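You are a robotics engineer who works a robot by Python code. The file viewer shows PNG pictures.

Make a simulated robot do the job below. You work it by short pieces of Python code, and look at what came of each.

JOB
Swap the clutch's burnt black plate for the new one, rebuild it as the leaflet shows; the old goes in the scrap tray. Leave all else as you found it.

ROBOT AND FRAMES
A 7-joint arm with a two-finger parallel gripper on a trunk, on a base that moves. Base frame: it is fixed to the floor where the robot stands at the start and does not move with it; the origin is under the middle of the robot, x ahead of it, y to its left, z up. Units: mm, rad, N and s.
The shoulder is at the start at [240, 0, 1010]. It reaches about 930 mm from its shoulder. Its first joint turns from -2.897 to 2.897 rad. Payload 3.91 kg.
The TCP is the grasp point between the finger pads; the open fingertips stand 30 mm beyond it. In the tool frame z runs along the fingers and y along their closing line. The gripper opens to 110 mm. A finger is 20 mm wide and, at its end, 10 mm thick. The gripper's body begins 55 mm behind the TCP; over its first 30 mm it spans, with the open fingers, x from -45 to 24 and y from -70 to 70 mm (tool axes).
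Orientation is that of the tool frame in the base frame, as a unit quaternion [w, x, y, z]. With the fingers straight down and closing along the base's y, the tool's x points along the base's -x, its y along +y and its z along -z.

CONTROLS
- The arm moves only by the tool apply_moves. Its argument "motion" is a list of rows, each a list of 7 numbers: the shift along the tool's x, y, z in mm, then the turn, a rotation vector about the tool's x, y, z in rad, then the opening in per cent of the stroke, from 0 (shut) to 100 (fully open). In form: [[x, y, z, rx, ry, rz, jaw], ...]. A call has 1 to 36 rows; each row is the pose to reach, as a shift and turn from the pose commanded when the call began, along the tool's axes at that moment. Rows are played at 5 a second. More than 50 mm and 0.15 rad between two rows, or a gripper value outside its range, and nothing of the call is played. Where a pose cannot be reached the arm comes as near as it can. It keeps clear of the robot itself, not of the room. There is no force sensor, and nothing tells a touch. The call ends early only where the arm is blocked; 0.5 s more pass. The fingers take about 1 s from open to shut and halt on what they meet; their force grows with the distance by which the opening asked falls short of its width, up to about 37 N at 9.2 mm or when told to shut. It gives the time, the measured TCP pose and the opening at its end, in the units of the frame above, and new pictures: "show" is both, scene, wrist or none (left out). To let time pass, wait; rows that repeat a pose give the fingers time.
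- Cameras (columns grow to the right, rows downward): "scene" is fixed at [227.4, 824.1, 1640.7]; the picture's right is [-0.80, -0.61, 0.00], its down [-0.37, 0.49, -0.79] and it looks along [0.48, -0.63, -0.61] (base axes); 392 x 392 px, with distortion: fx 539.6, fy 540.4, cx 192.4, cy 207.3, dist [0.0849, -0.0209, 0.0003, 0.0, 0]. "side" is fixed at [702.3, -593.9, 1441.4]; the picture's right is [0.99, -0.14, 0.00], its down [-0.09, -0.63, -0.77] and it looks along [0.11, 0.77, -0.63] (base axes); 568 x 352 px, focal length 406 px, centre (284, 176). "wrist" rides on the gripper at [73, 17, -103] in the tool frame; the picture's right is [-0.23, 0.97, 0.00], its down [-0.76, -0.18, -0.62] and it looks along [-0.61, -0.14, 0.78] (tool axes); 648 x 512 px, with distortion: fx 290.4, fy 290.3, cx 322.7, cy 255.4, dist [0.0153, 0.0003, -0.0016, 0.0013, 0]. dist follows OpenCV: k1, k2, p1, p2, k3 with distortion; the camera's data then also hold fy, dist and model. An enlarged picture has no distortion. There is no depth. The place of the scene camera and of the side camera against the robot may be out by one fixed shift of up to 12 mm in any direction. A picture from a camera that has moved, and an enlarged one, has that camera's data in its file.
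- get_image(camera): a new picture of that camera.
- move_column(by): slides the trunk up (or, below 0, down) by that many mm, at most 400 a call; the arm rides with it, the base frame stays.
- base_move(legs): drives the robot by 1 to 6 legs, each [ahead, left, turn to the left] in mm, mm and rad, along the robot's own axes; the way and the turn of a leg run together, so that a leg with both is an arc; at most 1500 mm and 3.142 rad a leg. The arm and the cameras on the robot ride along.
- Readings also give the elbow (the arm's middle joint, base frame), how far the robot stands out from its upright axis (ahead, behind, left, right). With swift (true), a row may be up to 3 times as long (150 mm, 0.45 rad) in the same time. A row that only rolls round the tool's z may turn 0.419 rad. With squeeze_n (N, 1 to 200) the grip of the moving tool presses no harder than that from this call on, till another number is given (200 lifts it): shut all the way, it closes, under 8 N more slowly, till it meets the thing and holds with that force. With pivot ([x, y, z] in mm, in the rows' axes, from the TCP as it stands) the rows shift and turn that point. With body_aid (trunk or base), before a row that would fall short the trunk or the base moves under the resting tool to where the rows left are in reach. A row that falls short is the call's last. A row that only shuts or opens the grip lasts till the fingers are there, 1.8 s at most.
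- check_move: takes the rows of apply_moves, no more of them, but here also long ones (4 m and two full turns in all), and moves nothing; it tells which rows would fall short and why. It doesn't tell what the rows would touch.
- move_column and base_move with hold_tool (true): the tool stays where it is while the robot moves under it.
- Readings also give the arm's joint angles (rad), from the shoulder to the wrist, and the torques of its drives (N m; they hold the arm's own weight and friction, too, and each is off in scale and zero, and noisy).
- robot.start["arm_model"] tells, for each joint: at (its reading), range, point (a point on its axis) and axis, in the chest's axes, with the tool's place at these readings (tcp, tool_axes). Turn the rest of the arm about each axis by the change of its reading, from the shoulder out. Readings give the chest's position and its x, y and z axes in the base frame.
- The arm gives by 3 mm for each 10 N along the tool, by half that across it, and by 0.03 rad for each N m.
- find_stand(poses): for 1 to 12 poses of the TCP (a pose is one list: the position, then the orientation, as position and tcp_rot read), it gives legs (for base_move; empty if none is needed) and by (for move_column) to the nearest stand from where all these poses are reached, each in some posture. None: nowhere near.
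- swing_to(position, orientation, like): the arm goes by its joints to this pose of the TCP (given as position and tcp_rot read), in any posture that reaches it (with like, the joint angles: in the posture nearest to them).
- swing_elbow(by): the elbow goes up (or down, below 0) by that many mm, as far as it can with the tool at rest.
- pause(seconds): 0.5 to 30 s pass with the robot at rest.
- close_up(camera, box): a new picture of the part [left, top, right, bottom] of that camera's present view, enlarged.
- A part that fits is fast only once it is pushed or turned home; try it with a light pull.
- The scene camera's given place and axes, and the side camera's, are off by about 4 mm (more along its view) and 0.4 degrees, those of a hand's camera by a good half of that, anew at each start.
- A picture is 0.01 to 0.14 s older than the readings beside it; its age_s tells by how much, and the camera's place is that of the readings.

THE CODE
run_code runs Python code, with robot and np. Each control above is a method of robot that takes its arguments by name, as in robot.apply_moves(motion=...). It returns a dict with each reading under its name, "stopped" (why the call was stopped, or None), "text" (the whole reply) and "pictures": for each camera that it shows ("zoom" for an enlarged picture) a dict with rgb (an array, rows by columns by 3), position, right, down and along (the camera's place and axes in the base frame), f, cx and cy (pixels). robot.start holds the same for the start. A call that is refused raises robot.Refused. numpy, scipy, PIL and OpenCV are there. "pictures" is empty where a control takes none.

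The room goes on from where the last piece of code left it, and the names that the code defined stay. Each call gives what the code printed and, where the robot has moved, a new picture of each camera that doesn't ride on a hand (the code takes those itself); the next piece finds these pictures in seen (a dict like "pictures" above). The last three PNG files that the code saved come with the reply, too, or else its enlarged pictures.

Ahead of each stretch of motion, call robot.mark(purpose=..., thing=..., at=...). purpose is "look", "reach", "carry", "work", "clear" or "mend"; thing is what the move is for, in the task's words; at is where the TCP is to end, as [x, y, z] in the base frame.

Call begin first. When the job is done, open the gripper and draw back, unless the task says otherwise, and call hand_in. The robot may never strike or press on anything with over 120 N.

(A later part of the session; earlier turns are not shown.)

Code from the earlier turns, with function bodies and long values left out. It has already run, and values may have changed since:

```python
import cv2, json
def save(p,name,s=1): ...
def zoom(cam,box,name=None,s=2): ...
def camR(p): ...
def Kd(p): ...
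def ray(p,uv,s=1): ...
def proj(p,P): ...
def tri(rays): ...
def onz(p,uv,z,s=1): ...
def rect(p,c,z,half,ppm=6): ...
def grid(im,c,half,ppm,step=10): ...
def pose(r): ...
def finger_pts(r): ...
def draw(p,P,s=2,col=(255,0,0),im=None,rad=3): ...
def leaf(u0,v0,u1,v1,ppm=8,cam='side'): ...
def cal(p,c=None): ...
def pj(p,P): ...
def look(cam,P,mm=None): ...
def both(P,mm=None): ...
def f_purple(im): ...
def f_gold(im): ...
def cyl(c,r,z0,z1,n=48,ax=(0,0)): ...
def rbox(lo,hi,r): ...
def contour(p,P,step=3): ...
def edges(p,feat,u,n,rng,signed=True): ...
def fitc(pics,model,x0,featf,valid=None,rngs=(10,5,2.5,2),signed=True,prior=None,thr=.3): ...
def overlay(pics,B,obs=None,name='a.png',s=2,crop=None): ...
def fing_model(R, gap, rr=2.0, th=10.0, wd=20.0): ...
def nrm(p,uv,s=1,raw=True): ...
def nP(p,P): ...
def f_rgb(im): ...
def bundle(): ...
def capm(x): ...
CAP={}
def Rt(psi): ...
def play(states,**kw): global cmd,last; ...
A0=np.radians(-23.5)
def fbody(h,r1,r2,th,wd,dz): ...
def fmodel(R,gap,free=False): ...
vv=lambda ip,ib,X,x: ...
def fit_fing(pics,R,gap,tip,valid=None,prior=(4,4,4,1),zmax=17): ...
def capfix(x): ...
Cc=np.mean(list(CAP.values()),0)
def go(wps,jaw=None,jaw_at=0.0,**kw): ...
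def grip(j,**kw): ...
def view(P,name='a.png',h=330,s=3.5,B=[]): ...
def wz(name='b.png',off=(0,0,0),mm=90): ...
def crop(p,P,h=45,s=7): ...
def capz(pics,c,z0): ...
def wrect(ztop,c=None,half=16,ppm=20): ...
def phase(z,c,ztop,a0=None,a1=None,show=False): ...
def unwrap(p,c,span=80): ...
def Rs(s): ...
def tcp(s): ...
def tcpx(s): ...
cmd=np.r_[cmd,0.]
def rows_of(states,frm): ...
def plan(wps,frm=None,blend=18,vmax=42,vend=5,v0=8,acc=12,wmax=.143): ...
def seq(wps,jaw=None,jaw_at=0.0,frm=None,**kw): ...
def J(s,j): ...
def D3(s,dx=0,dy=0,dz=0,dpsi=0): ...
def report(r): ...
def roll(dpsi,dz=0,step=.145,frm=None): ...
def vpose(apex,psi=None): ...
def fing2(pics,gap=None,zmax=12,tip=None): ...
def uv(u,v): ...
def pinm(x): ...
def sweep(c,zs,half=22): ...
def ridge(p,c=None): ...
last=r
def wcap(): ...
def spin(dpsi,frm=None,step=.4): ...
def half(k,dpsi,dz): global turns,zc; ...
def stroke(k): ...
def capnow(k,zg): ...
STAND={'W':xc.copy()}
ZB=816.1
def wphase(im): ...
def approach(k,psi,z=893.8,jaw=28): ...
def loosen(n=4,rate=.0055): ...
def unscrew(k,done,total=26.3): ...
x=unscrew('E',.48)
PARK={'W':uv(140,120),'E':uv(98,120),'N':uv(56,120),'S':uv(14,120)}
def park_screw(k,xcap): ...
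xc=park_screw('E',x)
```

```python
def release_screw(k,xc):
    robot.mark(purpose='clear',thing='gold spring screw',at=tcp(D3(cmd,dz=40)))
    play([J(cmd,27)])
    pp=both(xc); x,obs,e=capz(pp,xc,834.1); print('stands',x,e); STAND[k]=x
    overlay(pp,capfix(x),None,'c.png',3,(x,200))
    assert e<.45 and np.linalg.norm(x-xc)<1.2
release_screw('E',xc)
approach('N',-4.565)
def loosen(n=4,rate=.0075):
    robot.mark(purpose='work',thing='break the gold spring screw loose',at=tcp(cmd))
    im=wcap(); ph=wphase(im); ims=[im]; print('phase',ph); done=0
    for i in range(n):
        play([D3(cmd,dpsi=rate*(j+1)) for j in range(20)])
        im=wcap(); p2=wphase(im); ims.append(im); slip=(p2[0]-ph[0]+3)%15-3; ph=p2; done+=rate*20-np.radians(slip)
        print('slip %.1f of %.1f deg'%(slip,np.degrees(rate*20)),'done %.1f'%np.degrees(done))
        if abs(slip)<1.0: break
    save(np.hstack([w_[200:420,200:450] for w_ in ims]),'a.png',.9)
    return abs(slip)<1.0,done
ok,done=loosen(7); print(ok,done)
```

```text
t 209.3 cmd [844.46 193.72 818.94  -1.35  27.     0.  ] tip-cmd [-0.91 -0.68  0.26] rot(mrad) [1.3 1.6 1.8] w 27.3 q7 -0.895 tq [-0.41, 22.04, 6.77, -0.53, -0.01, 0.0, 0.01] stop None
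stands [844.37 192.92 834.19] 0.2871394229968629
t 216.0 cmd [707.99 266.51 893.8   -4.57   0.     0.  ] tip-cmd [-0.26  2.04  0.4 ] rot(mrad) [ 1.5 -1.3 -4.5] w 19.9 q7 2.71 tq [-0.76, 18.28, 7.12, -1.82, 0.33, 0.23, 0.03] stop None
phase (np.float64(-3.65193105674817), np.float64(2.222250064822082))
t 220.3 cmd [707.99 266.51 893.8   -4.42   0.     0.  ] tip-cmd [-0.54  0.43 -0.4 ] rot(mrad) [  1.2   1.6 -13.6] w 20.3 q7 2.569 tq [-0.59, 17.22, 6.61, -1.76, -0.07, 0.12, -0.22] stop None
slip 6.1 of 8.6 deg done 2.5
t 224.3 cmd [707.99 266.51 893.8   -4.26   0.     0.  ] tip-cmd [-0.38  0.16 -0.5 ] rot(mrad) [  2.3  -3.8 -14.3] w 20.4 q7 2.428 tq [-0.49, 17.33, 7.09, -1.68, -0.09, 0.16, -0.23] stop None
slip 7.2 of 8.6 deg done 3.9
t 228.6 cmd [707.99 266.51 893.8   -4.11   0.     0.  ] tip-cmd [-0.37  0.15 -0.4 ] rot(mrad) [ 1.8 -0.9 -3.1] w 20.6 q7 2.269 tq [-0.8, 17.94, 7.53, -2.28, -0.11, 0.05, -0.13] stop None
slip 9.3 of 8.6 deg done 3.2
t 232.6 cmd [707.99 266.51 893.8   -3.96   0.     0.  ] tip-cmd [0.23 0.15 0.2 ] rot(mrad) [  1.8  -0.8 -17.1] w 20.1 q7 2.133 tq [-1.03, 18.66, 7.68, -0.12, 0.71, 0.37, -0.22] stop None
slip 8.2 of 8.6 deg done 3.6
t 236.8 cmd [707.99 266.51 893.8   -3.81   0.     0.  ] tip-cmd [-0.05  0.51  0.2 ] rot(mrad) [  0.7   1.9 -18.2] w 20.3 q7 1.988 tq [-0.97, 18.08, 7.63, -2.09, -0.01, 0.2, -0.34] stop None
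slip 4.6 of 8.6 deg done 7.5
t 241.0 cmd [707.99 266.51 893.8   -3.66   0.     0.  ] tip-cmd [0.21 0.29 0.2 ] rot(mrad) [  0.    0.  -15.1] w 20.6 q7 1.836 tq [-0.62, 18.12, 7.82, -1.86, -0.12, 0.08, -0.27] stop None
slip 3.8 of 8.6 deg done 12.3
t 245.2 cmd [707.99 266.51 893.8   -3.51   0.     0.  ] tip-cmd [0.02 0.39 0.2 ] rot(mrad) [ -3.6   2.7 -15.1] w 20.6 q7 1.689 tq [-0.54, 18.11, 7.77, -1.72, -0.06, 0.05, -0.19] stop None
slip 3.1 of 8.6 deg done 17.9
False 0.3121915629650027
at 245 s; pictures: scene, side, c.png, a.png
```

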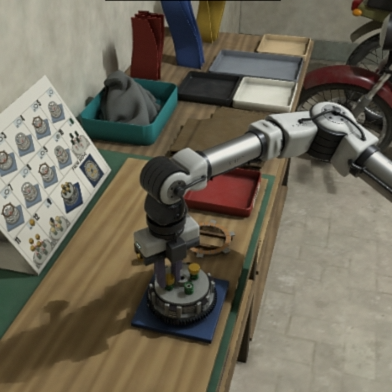

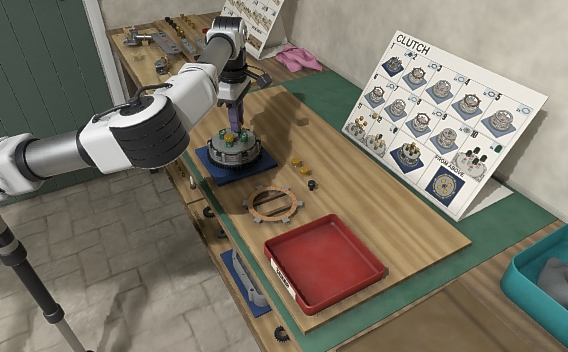

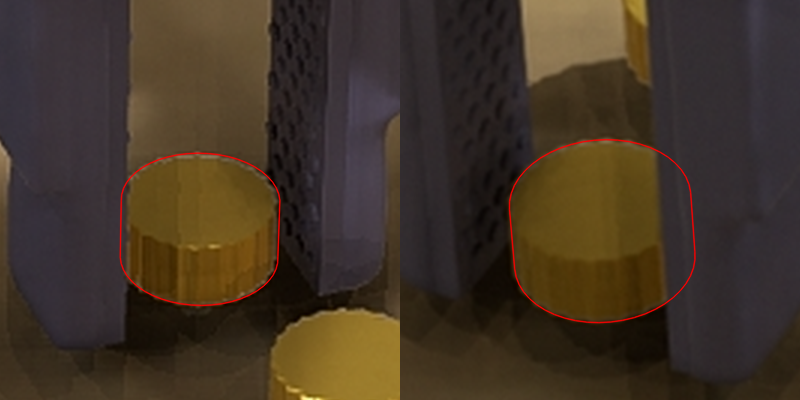

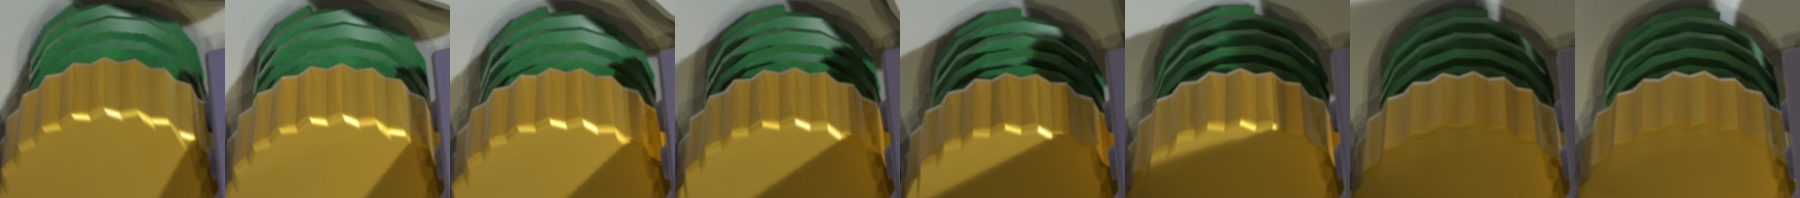

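```python
ok,d2=loosen(4,.0065); done+=d2; print(ok,done)
assert ok
x=unscrew('N',done)
assert x[2]>911.8
xc=park_screw('N',x)
```

```text
phase (np.float64(-6.402830208234235), np.float64(2.1654938082449173))
t 249.2 cmd [707.99 266.51 893.8   -3.38   0.     0.  ] tip-cmd [0.03 0.54 0.3 ] rot(mrad) [  1.5  -4.2 -13.2] w 20.5 q7 1.562 tq [-0.54, 18.1, 7.12, -1.15, 0.43, 0.76, -0.2] stop None
slip 3.0 of 7.4 deg done 4.4
t 253.5 cmd [707.99 266.51 893.8   -3.25   0.     0.  ] tip-cmd [0.07 0.55 0.3 ] rot(mrad) [ 1.9 -2.1 -2.7] w 20.6 q7 1.426 tq [-0.63, 18.26, 7.82, -1.53, -0.1, 0.13, -0.13] stop None
slip 3.5 of 7.4 deg done 8.4
t 257.6 cmd [707.99 266.51 893.8   -3.12   0.     0.  ] tip-cmd [0.26 0.61 0.3 ] rot(mrad) [ 4.  -2.  -4.6] w 20.5 q7 1.3 tq [-0.65, 18.47, 7.62, -1.96, -0.12, 0.14, -0.12] stop None
slip 3.6 of 7.4 deg done 12.2
t 261.7 cmd [707.99 266.51 893.8   -3.     0.     0.  ] tip-cmd [0.36 0.56 0.3 ] rot(mrad) [  2.1  -1.8 -10.5] w 20.2 q7 1.176 tq [0.36, 18.67, 7.88, -0.69, 0.28, 0.52, -0.1] stop None
slip 4.7 of 7.4 deg done 15.0
False 0.5737485127109776
Traceback (most recent call last):
  File "code61", line 3, in <module>
    assert ok
           ^^
AssertionError
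at 262 s; pictures: scene, side, a.png
```

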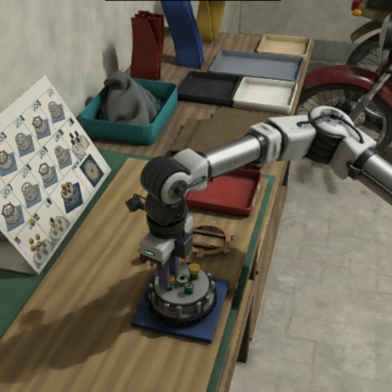

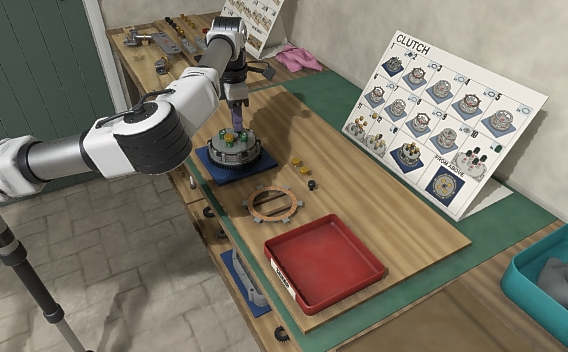

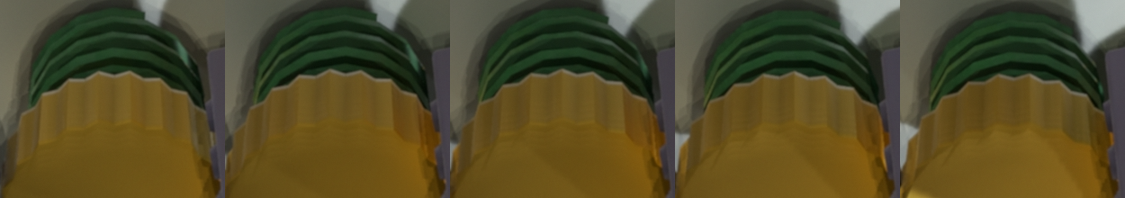

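```python
ok,d2=loosen(3,.009); done+=d2; print(ok,done)
assert ok
x=unscrew('N',done)
assert x[2]>911.8
xc=park_screw('N',x)
```

```text
phase (np.float64(-6.526041788755253), np.float64(2.2088721620294596))
t 265.9 cmd [707.99 266.51 893.8   -2.81   0.     0.  ] tip-cmd [0.09 0.71 0.3 ] rot(mrad) [  3.9   0.7 -11.4] w 20.2 q7 0.998 tq [-0.99, 18.44, 7.92, -1.38, -0.1, 0.11, -0.15] stop None
slip 2.3 of 10.3 deg done 8.0
t 270.0 cmd [707.99 266.51 893.8   -2.63   0.     0.  ] tip-cmd [0.03 0.64 0.3 ] rot(mrad) [  1.4   2.4 -13.7] w 20.2 q7 0.824 tq [-0.43, 18.69, 7.44, -0.83, 0.04, 0.05, -0.15] stop None
slip 0.6 of 10.3 deg done 17.7
True 0.8825417045247214
lo,hi -4.611 1.0590000000000002 strokes 4 5.43086457386882
t 272.9 cmd [707.99 266.51 893.8    1.06   0.     0.  ] tip-cmd [-0.19  0.99  0.5 ] rot(mrad) [0.  0.  1.6] w 20.2 q7 -2.864 tq [-0.35, 17.87, 6.53, -0.34, -0.06, -0.08, 0.13] stop None
t 277.7 cmd [707.99 266.51 894.6   -4.37   0.     0.  ] tip-cmd [-0.04  0.83 -0.2 ] rot(mrad) [ 1.2  1.6 -2.3] w 20.4 q7 2.517 tq [-0.42, 18.24, 6.92, -2.21, -0.18, -0.11, 0.0] stop None
t 281.1 cmd [707.99 266.51 894.6    1.06   0.     0.  ] tip-cmd [-0.34 -0.18  1.3 ] rot(mrad) [ 1.  -1.7 -2.9] w 20.4 q7 -2.859 tq [-0.06, 18.14, 7.18, -0.04, -0.07, 0.08, 0.08] stop None
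turns 1.59 head z 907.76
t 285.8 cmd [707.99 266.51 895.4   -4.37   0.     0.  ] tip-cmd [-0.19 -0.01  0.3 ] rot(mrad) [ 0.   0.  -2.3] w 20.3 q7 2.513 tq [-0.38, 18.43, 7.76, -3.04, 0.0, 0.05, 0.01] stop None
t 289.2 cmd [707.99 266.51 895.4    1.06   0.     0.  ] tip-cmd [-1.93 -0.41 -0.1 ] rot(mrad) [-3.5 -2.   2.6] w 20.3 q7 -2.864 tq [-0.06, 17.8, 6.29, -0.35, -0.16, 0.28, 0.02] stop None
turns 2.46 head z 908.54
t 293.7 cmd [707.99 266.51 896.2   -4.37   0.     0.  ] tip-cmd [-1.83 -0.11 -0.8 ] rot(mrad) [ 3.3 -2.3 -6.7] w 20.1 q7 2.515 tq [-0.33, 18.28, 7.23, -2.77, -0.21, -0.15, 0.01] stop None
t 297.1 cmd [707.99 266.51 896.2    1.06   0.     0.  ] tip-cmd [-1.83  0.09  0.9 ] rot(mrad) [-3.5 -2.   1.6] w 20.1 q7 -2.864 tq [0.12, 18.52, 7.15, -0.59, -0.12, 0.22, 0.04] stop None
turns 3.32 head z 909.43
t 301.6 cmd [707.99 266.51 897.    -4.37   0.     0.  ] tip-cmd [-1.79  0.29  0.4 ] rot(mrad) [ 0.   0.  -5.1] w 20.5 q7 2.513 tq [-0.29, 18.3, 7.17, -2.74, -0.15, -0.03, -0.05] stop None
t 305.3 cmd [707.99 266.51 900.     1.06   0.     0.  ] tip-cmd [-0.83 -0.55 -0.2 ] rot(mrad) [-1.4 -5.5 -2.9] w 20.5 q7 -2.859 tq [0.47, 18.43, 7.76, -0.06, 0.1, 0.03, 0.01] stop None
turns 4.19 head z 912.06
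fingers [707.98 267.01 900.58   0.56] off [-0.01  0.5   0.58] e 0.27
head top over tips 11.488274627874148
t 310.5 cmd [829.07 232.79 820.64  -1.35   0.     0.  ] tip-cmd [ 0.98 -0.96 -0.24] rot(mrad) [1.2 1.6 0.2] w 20.5 q7 -0.827 tq [0.1, 20.43, 6.07, -0.83, 0.04, 0.02, 0.05] stop None
fingers [829.63 232.56 822.56   0.57] off [ 0.56 -0.23  1.92] e 0.22
head [829.68 232.37 834.13] 0.27213120729332035
at 311 s; pictures: scene, side, b.png, a.png
```

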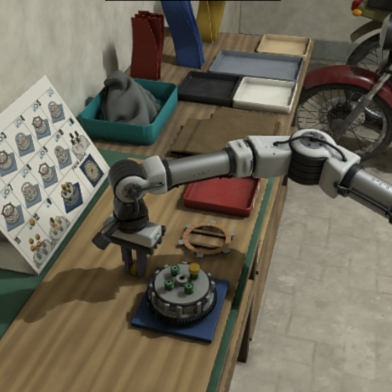

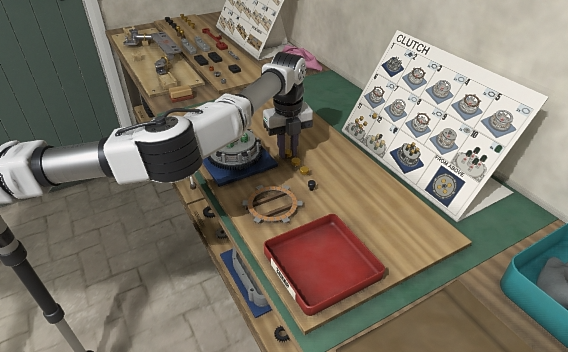

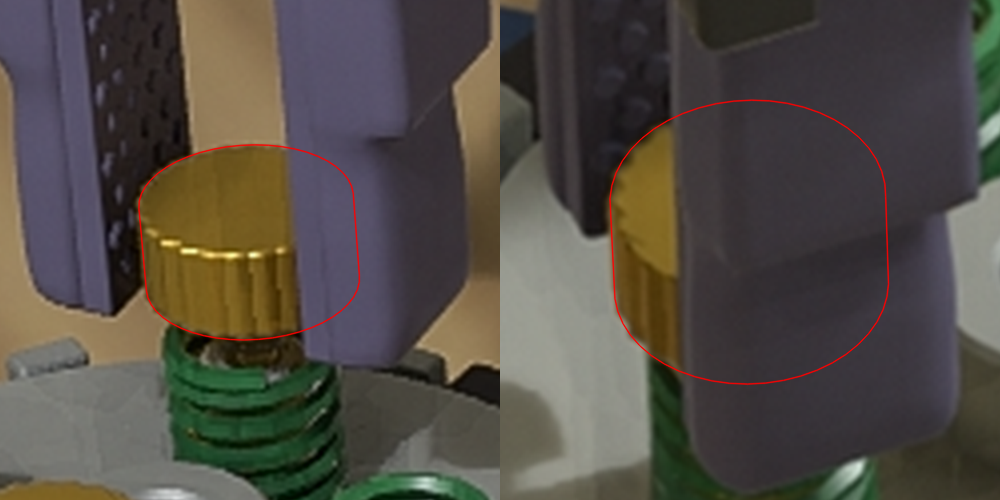

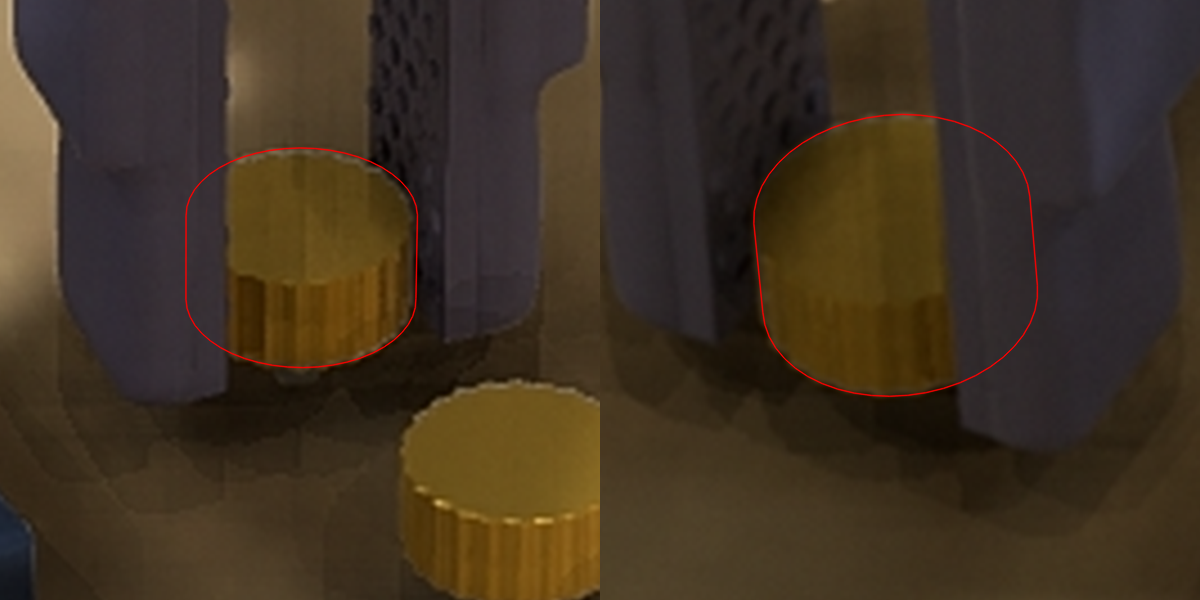

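```python
release_screw('N',xc)
approach('S',-4.565)
ok,done=loosen(8,.005); print(ok,done)
```

```text
t 311.3 cmd [829.07 232.79 820.64  -1.35  27.     0.  ] tip-cmd [ 1.08 -2.46  1.16] rot(mrad) [1.2 1.6 0.2] w 26.6 q7 -0.827 tq [-0.36, 22.34, 7.06, -1.34, 0.01, 0.01, 0.03] stop None
stands [829.83 232.37 834.16] 0.3073286727472823
t 317.7 cmd [685.38 215.46 893.8   -4.57   0.     0.  ] tip-cmd [ 0.05 -0.29 -0.2 ] rot(mrad) [-1.1 -4.3 -1.7] w 20.0 q7 2.723 tq [-0.44, 16.95, 6.55, -1.48, 0.38, 0.32, 0.1] stop None
phase (np.float64(-2.8597685834482225), np.float64(2.146009110881374))
t 321.9 cmd [685.38 215.46 893.8   -4.47   0.     0.  ] tip-cmd [ 0.07 -0.29 -0.2 ] rot(mrad) [ -1.2  -1.6 -16.4] w 20.0 q7 2.637 tq [-1.16, 16.39, 7.69, -1.81, 0.12, -0.09, -0.28] stop None
slip 2.4 of 5.7 deg done 3.3
t 326.0 cmd [685.38 215.46 893.8   -4.37   0.     0.  ] tip-cmd [ 0.1  -0.34 -0.2 ] rot(mrad) [  0.5  -2.8 -12. ] w 20.1 q7 2.536 tq [-0.3, 16.3, 7.65, -2.37, -0.18, 0.1, -0.32] stop None
slip 1.2 of 5.7 deg done 7.9
t 330.1 cmd [685.38 215.46 893.8   -4.27   0.     0.  ] tip-cmd [-0.01 -0.37 -0.2 ] rot(mrad) [ -3.8  -2.3 -12.7] w 20.1 q7 2.44 tq [-0.46, 17.37, 7.9, -0.88, 0.58, 0.47, -0.25] stop None
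slip 1.2 of 5.7 deg done 12.3
t 334.2 cmd [685.38 215.46 893.8   -4.17   0.     0.  ] tip-cmd [-0.03 -0.29 -0.2 ] rot(mrad) [ -1.   -1.7 -12.2] w 20.2 q7 2.344 tq [-0.71, 16.56, 7.35, -2.22, -0.12, 0.02, -0.24] stop None
slip 1.6 of 5.7 deg done 16.5
t 338.3 cmd [685.38 215.46 893.8   -4.07   0.     0.  ] tip-cmd [-0.03 -0.38 -0.2 ] rot(mrad) [ -0.9  -1.8 -12.8] w 20.2 q7 2.244 tq [-0.26, 16.61, 7.49, -2.1, -0.19, 0.1, -0.19] stop None
slip 1.3 of 5.7 deg done 20.9
t 342.4 cmd [685.38 215.46 893.8   -3.97   0.     0.  ] tip-cmd [ 0.03 -0.51 -0.2 ] rot(mrad) [ -1.6  -3.7 -10.8] w 20.2 q7 2.147 tq [-0.24, 16.35, 8.13, -1.76, -0.14, 0.16, -0.17] stop None
slip 0.0 of 5.7 deg done 26.6
True 0.4647258442469919
at 342 s; pictures: scene, side, c.png, a.png
```

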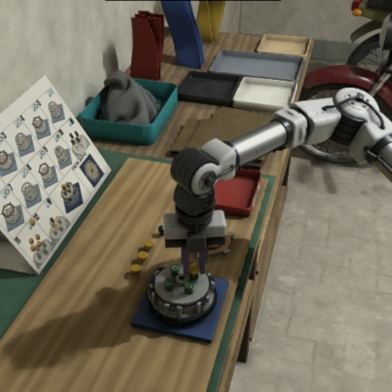

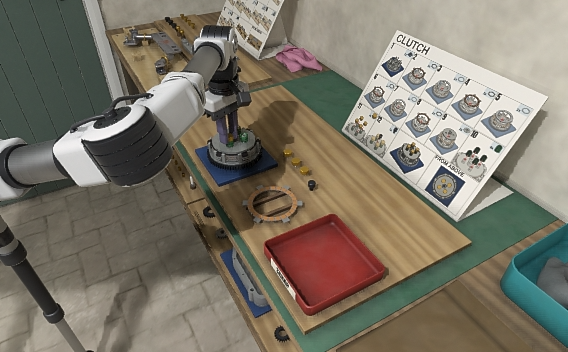

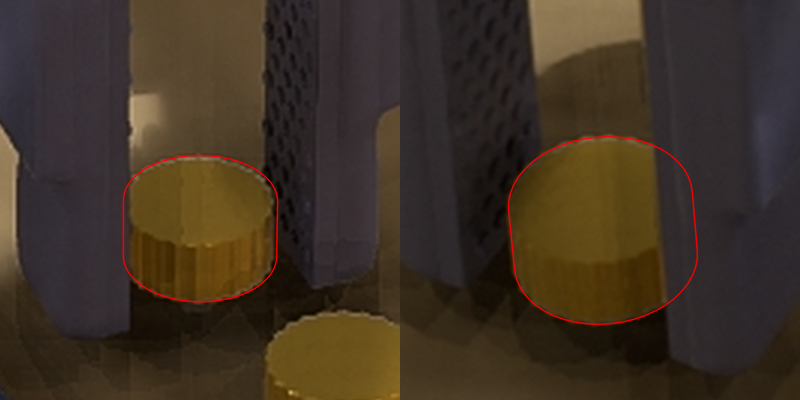

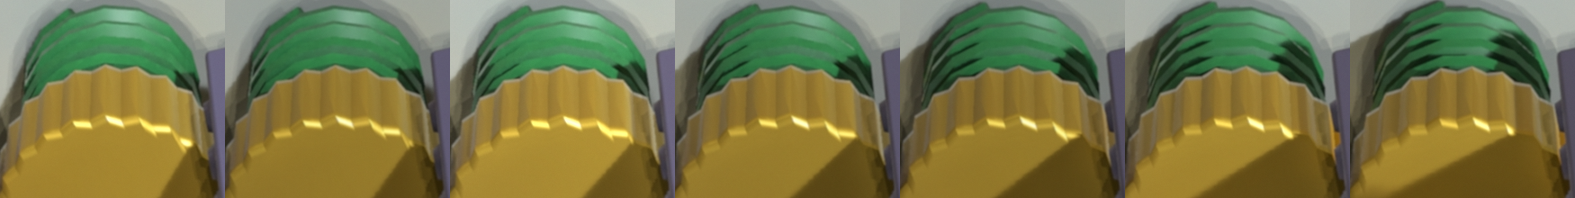

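```python
x=unscrew('S',done)
assert x[2]>911.5
xc=park_screw('S',x)
```

```text
lo,hi -4.618000000000002 1.0519999999999978 strokes 4 5.204568538938252
t 346.0 cmd [685.38 215.46 893.8    1.05   0.     0.  ] tip-cmd [ 1.35  0.59 -0.1 ] rot(mrad) [-1.7 -1.  -0.3] w 20.2 q7 -2.833 tq [-0.32, 16.43, 6.51, -0.65, 0.09, 0.23, 0.01] stop None
t 350.6 cmd [685.38 215.46 894.6   -4.15   0.     0.  ] tip-cmd [-0.9   1.47 -0.6 ] rot(mrad) [ 0.8 -2.7 -6.7] w 20.3 q7 2.327 tq [-0.23, 16.88, 7.29, -2.3, -0.04, 0.02, 0.01] stop None
t 354.0 cmd [685.38 215.46 894.6    1.05   0.     0.  ] tip-cmd [0.56 0.71 1.3 ] rot(mrad) [ 5.5 -1.5 -4.8] w 20.3 q7 -2.829 tq [-0.39, 16.13, 6.63, 1.08, 0.83, 1.12, 0.08] stop None
turns 1.70 head z 907.71
t 358.3 cmd [685.38 215.46 895.4   -4.15   0.     0.  ] tip-cmd [ 0.25 -0.7   1.  ] rot(mrad) [ 1.7 -1.  -5.7] w 20.3 q7 2.32 tq [-0.73, 17.3, 7.46, -2.0, 0.0, 0.04, -0.01] stop None
t 361.7 cmd [685.38 215.46 895.4    1.05   0.     0.  ] tip-cmd [ 1.17 -0.03  1.  ] rot(mrad) [ 1.  -1.7  2.4] w 20.3 q7 -2.838 tq [-1.05, 15.56, 6.3, -0.51, 0.22, -0.01, 0.08] stop None
turns 2.53 head z 908.61
t 366.0 cmd [685.38 215.46 896.2   -4.15   0.     0.  ] tip-cmd [-0.87  0.62 -0.8 ] rot(mrad) [ 2.5 -3.7 -5.7] w 20.4 q7 2.328 tq [-0.27, 16.76, 7.16, -1.24, 0.2, 0.34, 0.03] stop None
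t 369.5 cmd [685.38 215.46 896.2    1.05   0.     0.  ] tip-cmd [-0.33  2.43  0.5 ] rot(mrad) [ 3.  -5.2  2.4] w 20.6 q7 -2.841 tq [-0.14, 15.8, 6.48, 0.37, 0.93, 0.99, -0.02] stop None
turns 3.36 head z 909.38
t 374.2 cmd [685.38 215.46 897.    -4.15   0.     0.  ] tip-cmd [-0.9   1.92 -0.7 ] rot(mrad) [2.7 0.8 0.5] w 20.9 q7 2.316 tq [-0.01, 16.68, 6.97, -1.99, -0.02, 0.15, 0.01] stop None
t 377.8 cmd [685.38 215.46 900.     1.05   0.     0.  ] tip-cmd [-0.84  0.61  0.7 ] rot(mrad) [ 5.5 -1.5 -0.3] w 20.9 q7 -2.836 tq [0.32, 17.19, 7.66, -0.24, -0.01, -0.07, 0.11] stop None
turns 4.19 head z 913.07
fingers [685.12 215.66 901.07   0.18] off [-0.26  0.2   1.07] e 0.25
head top over tips 11.992680950935323
t 383.0 cmd [813.68 271.87 820.14  -1.35   0.     0.  ] tip-cmd [-0.29 -0.79  1.46] rot(mrad) [ 2.8  0.3 -2.6] w 20.9 q7 -0.761 tq [-0.31, 20.85, 5.82, -0.56, -0.06, -0.07, 0.01] stop None
fingers [813.13 271.67 821.95   0.13] off [-0.55 -0.2   1.81] e 0.25
head [813.17 271.57 834.  ] 0.25541022174293637
at 383 s; pictures: scene, side, b.png, a.png
```

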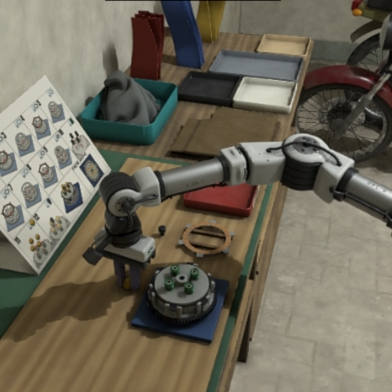

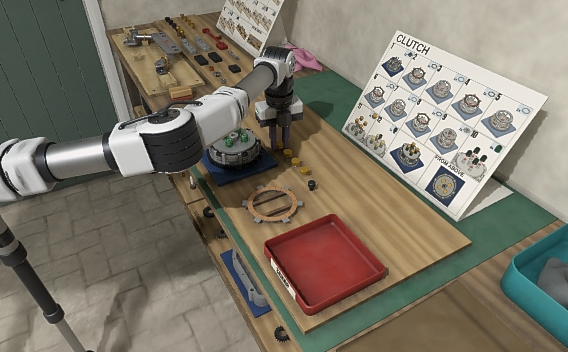

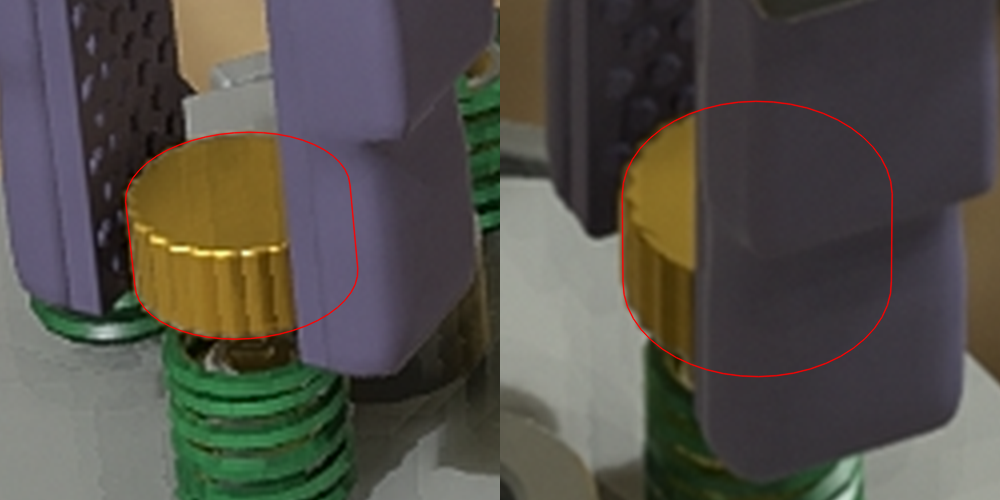

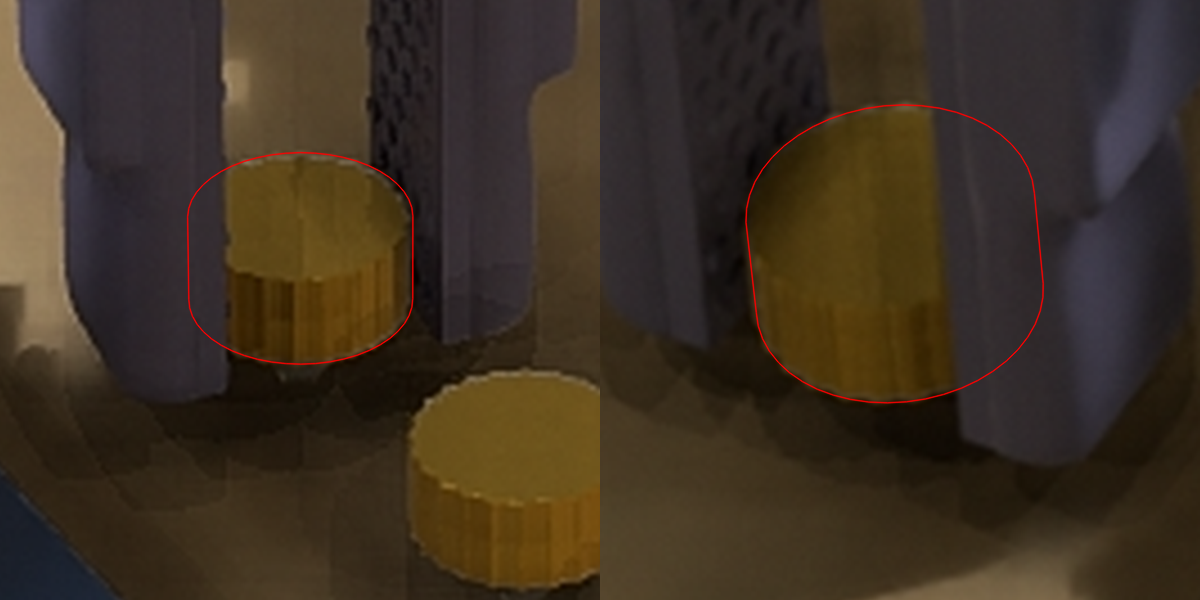

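```python
release_screw('S',xc)
pp=both(Cc-[0,0,15])
def sprm(x): return [cyl(x[:3],9,-20,0)]
SPR={}
for k in 'WNES':
    x,obs,e=fitc(pp,sprm,[*CAP[k][:2],896.3],f_rgb,rngs=(3,2,1.5),signed=False,thr=.2,prior=[1,1,.3]); SPR[k]=x; print(k,x,x[:2]-CAP[k][:2],e)
overlay(pp,[sprm(SPR[k])[0] for k in SPR],None,'a.png',3.5,(Cc-[0,0,18],340))
# top view of the board from the scene camera
p=dict(robot.get_image(camera='scene')['pictures']['scene']); p['cam']='scene'; p=cal(p)
im=rect(p,(740,260),816.1,260,2); im=grid(im,(740,260),260,2,50)
def pt(P): return (int((P[0]-740+260)*2),int((260+260-P[1])*2))
SP={'N':uv(-30,122),'S':uv(-72,122),'W':uv(-114,112),'E':uv(-150,88)}; PPP=uv(-155,-5)
for P in SP.values(): cv2.circle(im,pt(P),18,(0,255,0),1)
cv2.circle(im,pt(PPP),106,(255,0,0),1); save(im,'b.png')
```

```text
t 383.8 cmd [813.68 271.87 820.14  -1.35  27.     0.  ] tip-cmd [-0.69 -1.29 -0.24] rot(mrad) [ 2.8  0.3 -2.6] w 26.6 q7 -0.761 tq [-0.54, 22.07, 7.17, -1.06, 0.08, -0.05, 0.07] stop None
stands [813.2  271.7  834.03] 0.27330173052256584
W [670.72 251.85 896.41] [-0.65 -0.13] 0.2744284507658306
N [707.66 266.5  895.93] [-0.53  0.09] 0.3533156802142364
E [721.86 230.51 895.84] [-0.58  0.58] 0.2573219217520671
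S [684.99 215.87 896.73] [-0.6   0.52] 0.29167289737644864
at 384 s; pictures: scene, side, c.png, a.png, b.png
```

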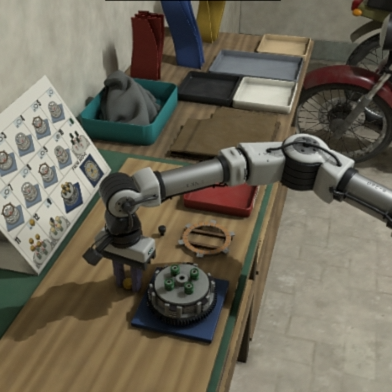

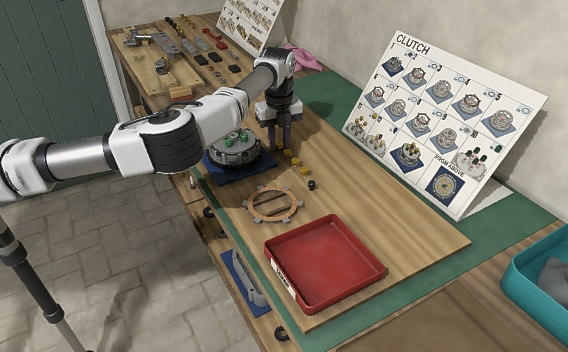

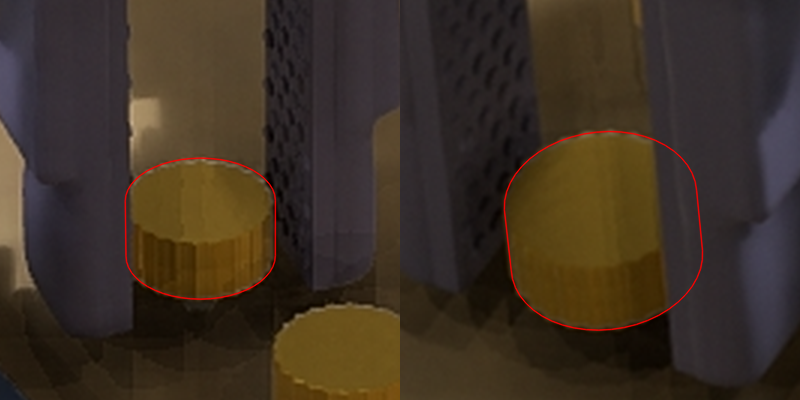

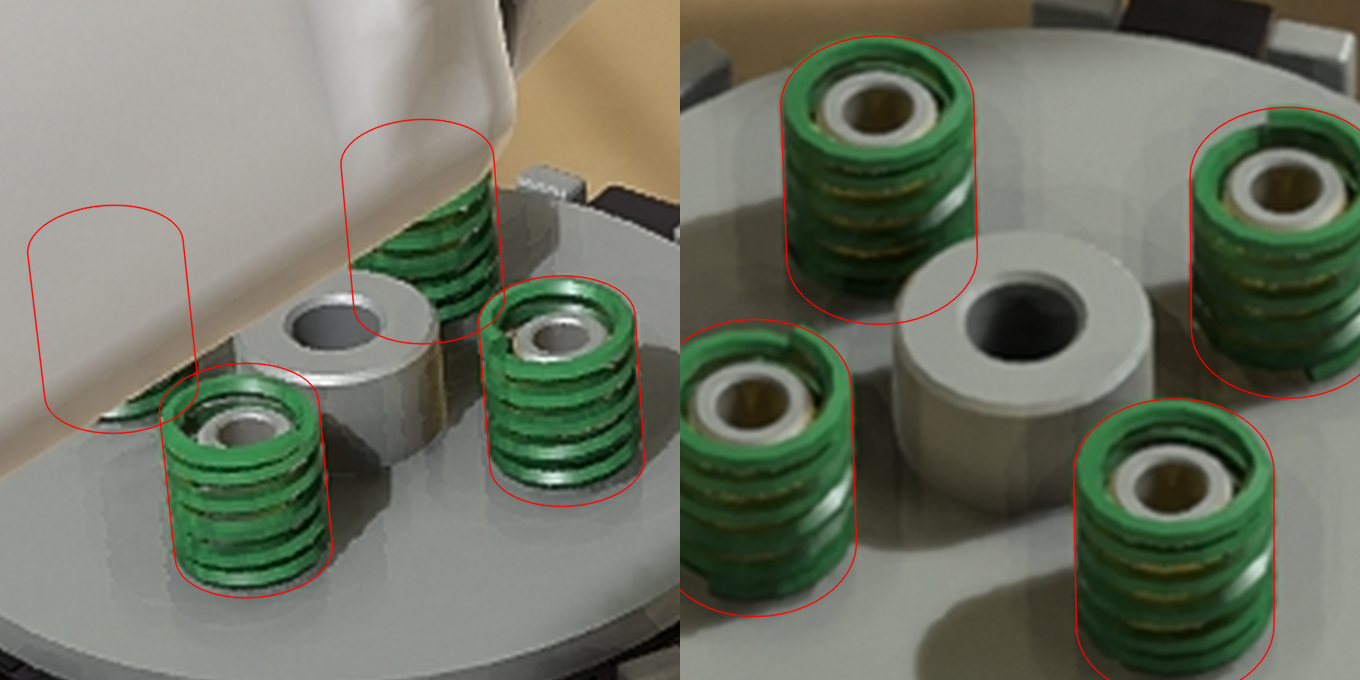

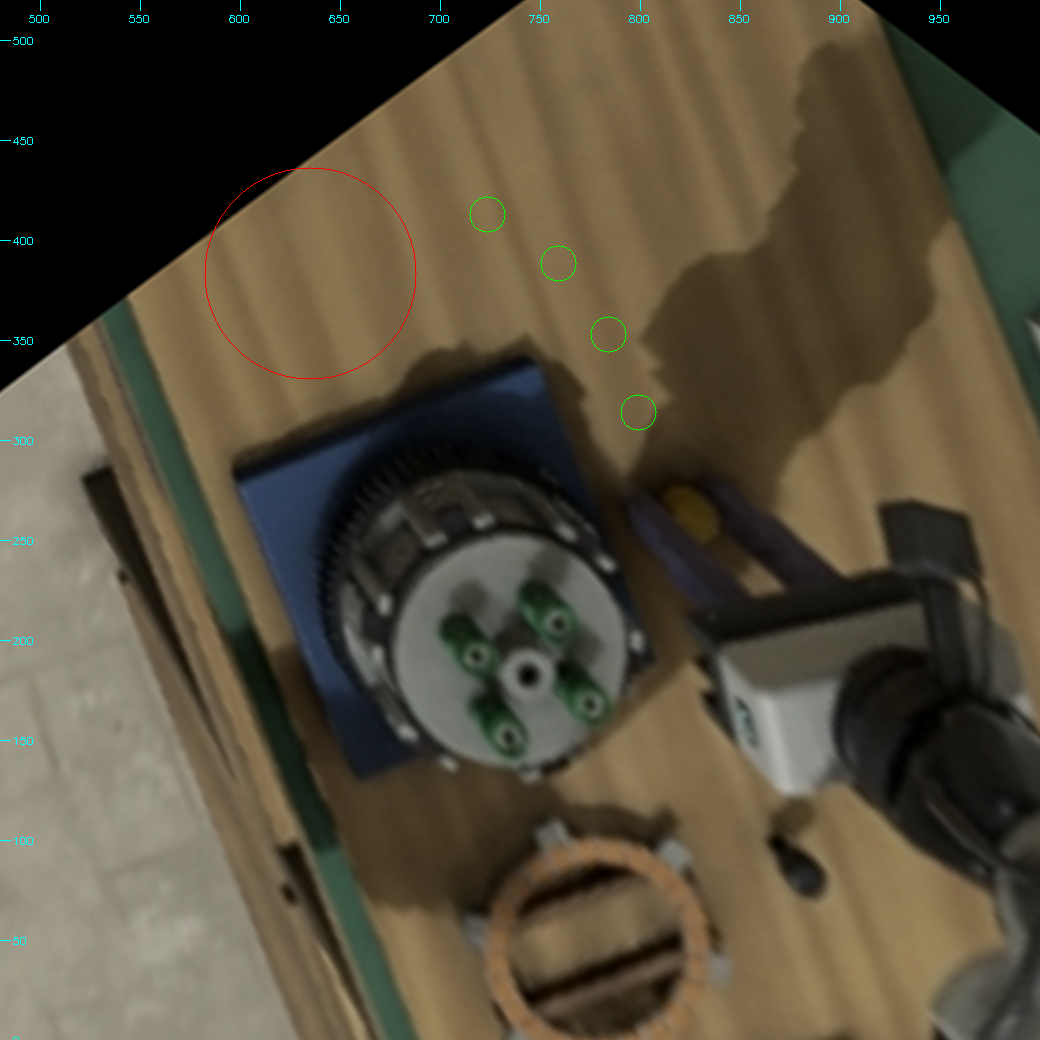

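```python
TAN={'W':A0,'E':A0,'N':A0-np.pi/2,'S':A0-np.pi/2}
SPST={}
def hop(t,zup=None,ztop=930,jaw=None,jaw_at=.2,vend=4,b0=18,b1=14,lift=None,v0=7):
    "up, across (turning on the way) and down to t"
    z1=ztop if zup is None else zup
    return seq([[*cmd[:2],z1,cmd[3]],[*t[:2],ztop,t[3]],t],jaw=jaw,jaw_at=jaw_at,blend=[b0,b1],vend=vend,v0=v0)
def pick_spring(k):
    t=[CAP[k][0]-.3,CAP[k][1]+.1,884.5,TAN[k]]
    robot.mark(purpose='reach',thing='green clutch spring',at=tcp(t))
    st=hop(t,ztop=925,b0=30,b1=16); play(st+[J(st[-1],0)],squeeze_n=16)
    pp=both(cmd[:3]); xf,obs,B=fing2(pp); overlay(pp,B,None,'a.png',3,(cmd[:3],250)); return xf
def park_spring(k,xf):
    zt=ZB+(xf[2]-876.5)-1.9 if abs(xf[2]-885)<1.6 else ZB+8.5-1.9
    t=[*SP[k],zt,cmd[3]]
    robot.mark(purpose='carry',thing='green clutch spring, to the board',at=tcp(t))
    play(hop(t,zup=928,ztop=925,b0=16,b1=35,vend=1.5,v0=6))
    pp=both(cmd[:3]); overlay(pp,[cyl(np.r_[cmd[:2],ZB],8.8,0,19)],None,'b.png',3,(cmd[:3],250))
xf=pick_spring('N')
assert 14<last['gripper_width']<19
park_spring('N',xf); z=wz('c.png',mm=70)
```

```text
t 387.6 cmd [707.89 266.51 884.5   -1.98   0.     0.  ] tip-cmd [-1.58 -0.84 -1.6 ] rot(mrad) [-4.4 -0.5 -2.9] w 17.1 q7 0.141 tq [-0.26, 18.55, 7.52, -1.98, 0.18, 0.08, 0.01] stop None
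fingers [706.33 266.77 885.61   0.55] off [-1.57  0.27  1.11] e 0.21
t 389.9 cmd [799.41 313.54 823.31  -1.98   0.     0.  ] tip-cmd [ 0.6  -1.08 -0.91] rot(mrad) [-4.4 -0.5 -2.9] w 16.9 q7 -0.082 tq [-0.5, 22.56, 6.87, -1.11, -0.06, -0.08, 0.09] stop None
at 390 s; pictures: scene, side, a.png, b.png, c.png
```

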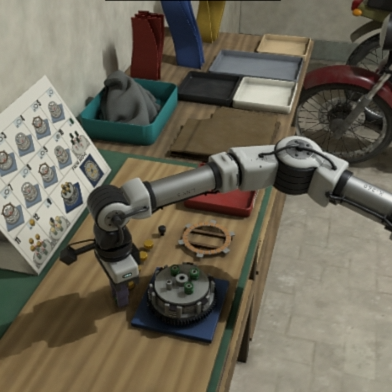

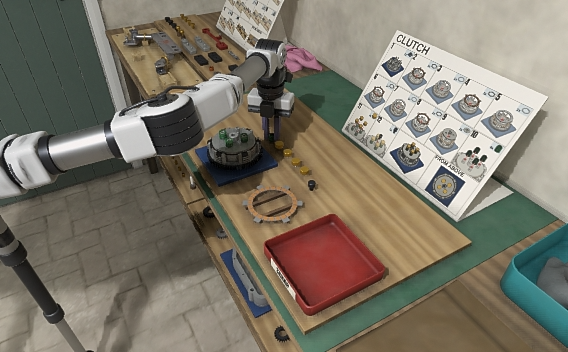

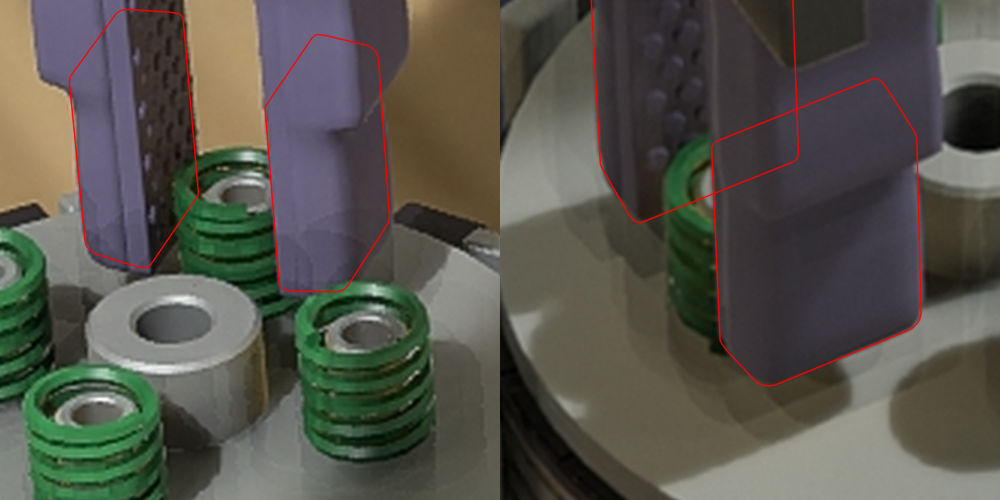

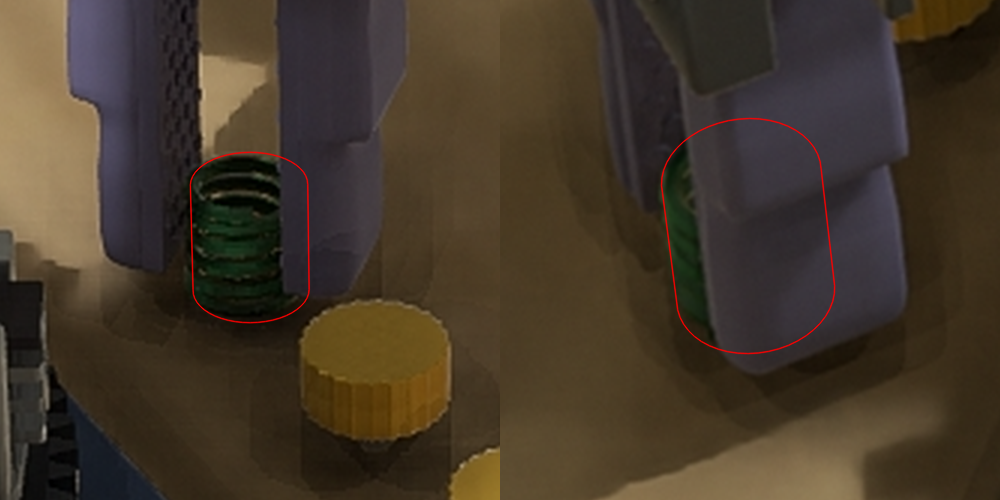

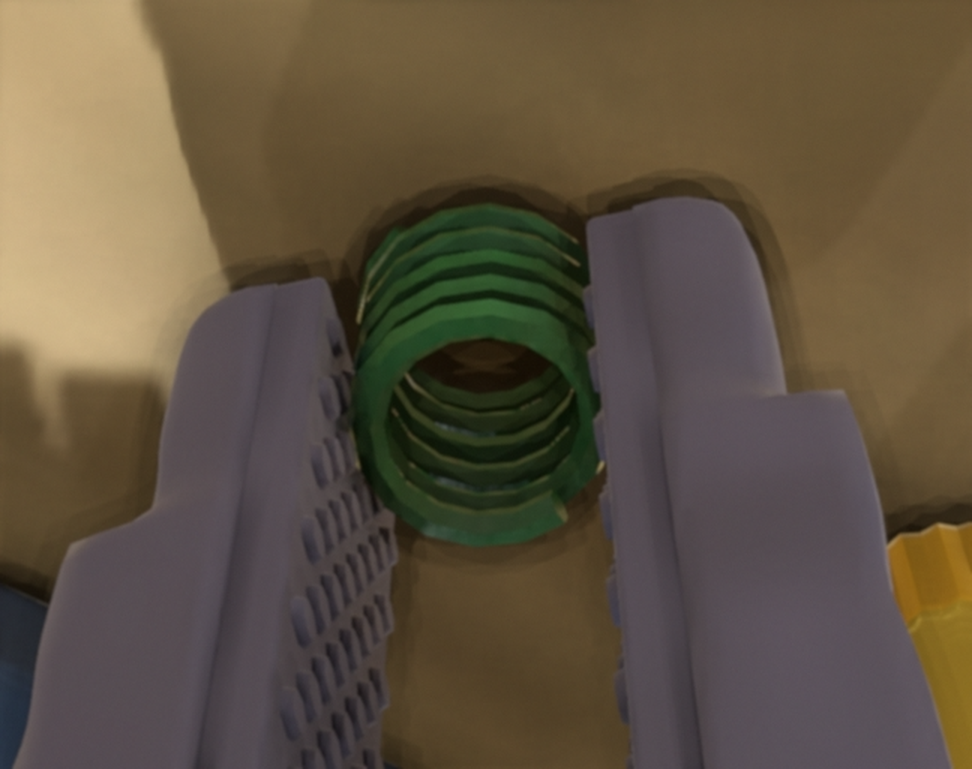

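```python
def let_go(thing,j=26):
    robot.mark(purpose='clear',thing=thing,at=tcp(D3(cmd,dz=40))); play([J(cmd,j)])
ims=[]
for k in 'SWE':
    let_go('green clutch spring')
    xf=pick_spring(k)
    assert 14<last['gripper_width']<19
    park_spring(k,xf)
    assert 14<last['gripper_width']<19
    ims.append(look('wrist',cmd[:3],70)['rgb'][60:420,140:500])
let_go('green clutch spring'); ims.append(look('wrist',cmd[:3],70)['rgb'][60:420,140:500])
save(np.hstack(ims),'c.png')
```

```text
t 390.7 cmd [799.41 313.54 823.31  -1.98  26.     0.  ] tip-cmd [ 0.5  -1.08 -0.61] rot(mrad) [-4.4 -0.5 -2.9] w 26.0 q7 -0.082 tq [-0.14, 22.73, 6.57, -1.46, -0.01, -0.02, 0.04] stop None
t 394.4 cmd [685.28 215.46 884.5   -1.98   0.     0.  ] tip-cmd [-0.37  0.11 -1.7 ] rot(mrad) [-4.4 -0.5 -2.9] w 17.1 q7 0.168 tq [-0.35, 16.99, 7.55, -1.99, -0.02, -0.01, 0.04] stop None
fingers [685.41 216.29 883.82   0.58] off [ 0.13  0.83 -0.68] e 0.23
t 397.1 cmd [784.02 352.62 821.52  -1.98   0.     0.  ] tip-cmd [ 1.55 -0.19  0.08] rot(mrad) [-5.5  1.2 -2.9] w 16.8 q7 -0.038 tq [-0.18, 23.02, 6.81, -0.93, -0.01, -0.07, 0.07] stop None
t 397.9 cmd [784.02 352.62 821.52  -1.98  26.     0.  ] tip-cmd [ 1.55 -0.19  0.18] rot(mrad) [-5.5  1.2 -2.9] w 25.6 q7 -0.038 tq [-0.55, 22.72, 6.42, -1.23, -0.01, 0.0, 0.03] stop None
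t 403.2 cmd [671.07 252.08 884.5   -0.41   0.     0.  ] tip-cmd [ 0.28 -0.05  1.8 ] rot(mrad) [-2.4 -1.6 -2.7] w 17.7 q7 -1.314 tq [-0.14, 17.56, 7.81, -1.35, 0.05, -0.03, 0.01] stop None
fingers [671.98 250.87 886.01   0.39] off [ 0.91 -1.2   1.51] e 0.22
t 406.0 cmd [759.32 388.03 823.71  -0.41   0.     0.  ] tip-cmd [-0.02  0.38 -0.31] rot(mrad) [-2.8 -3.5 -2.7] w 17.7 q7 -1.532 tq [0.09, 22.7, 6.54, -0.33, 0.0, -0.02, 0.12] stop None
t 407.2 cmd [759.32 388.03 823.71  -0.41  26.     0.  ] tip-cmd [-0.02  0.28 -0.31] rot(mrad) [-2.8 -3.5 -2.7] w 28.5 q7 -1.532 tq [-0.52, 22.8, 6.27, -0.12, 0.0, -0.03, 0.04] stop None
t 410.4 cmd [722.13 230.03 884.5   -0.41   0.     0.  ] tip-cmd [-0.53 -0.51 -0.6 ] rot(mrad) [-2.8 -3.5 -2.7] w 17.6 q7 -1.463 tq [-0.54, 18.23, 7.41, -0.99, 0.1, 0.16, -0.01] stop None
fingers [721.72 229.41 885.46   0.62] off [-0.42 -0.61  0.96] e 0.25
t 413.1 cmd [723.8  412.73 823.16  -0.41   0.     0.  ] tip-cmd [ 0.46 -0.24 -0.46] rot(mrad) [-0.4 -2.  -2.7] w 17.6 q7 -1.433 tq [-0.18, 22.44, 6.84, -0.01, -0.06, -0.06, 0.13] stop None
t 413.9 cmd [723.8  412.73 823.16  -0.41  26.     0.  ] tip-cmd [ 0.46 -0.34 -0.16] rot(mrad) [-0.4 -2.  -2.7] w 25.5 q7 -1.433 tq [-0.37, 22.48, 6.65, -0.55, 0.07, 0.02, 0.06] stop None
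at 414 s; pictures: scene, side, a.png, b.png, c.png
```

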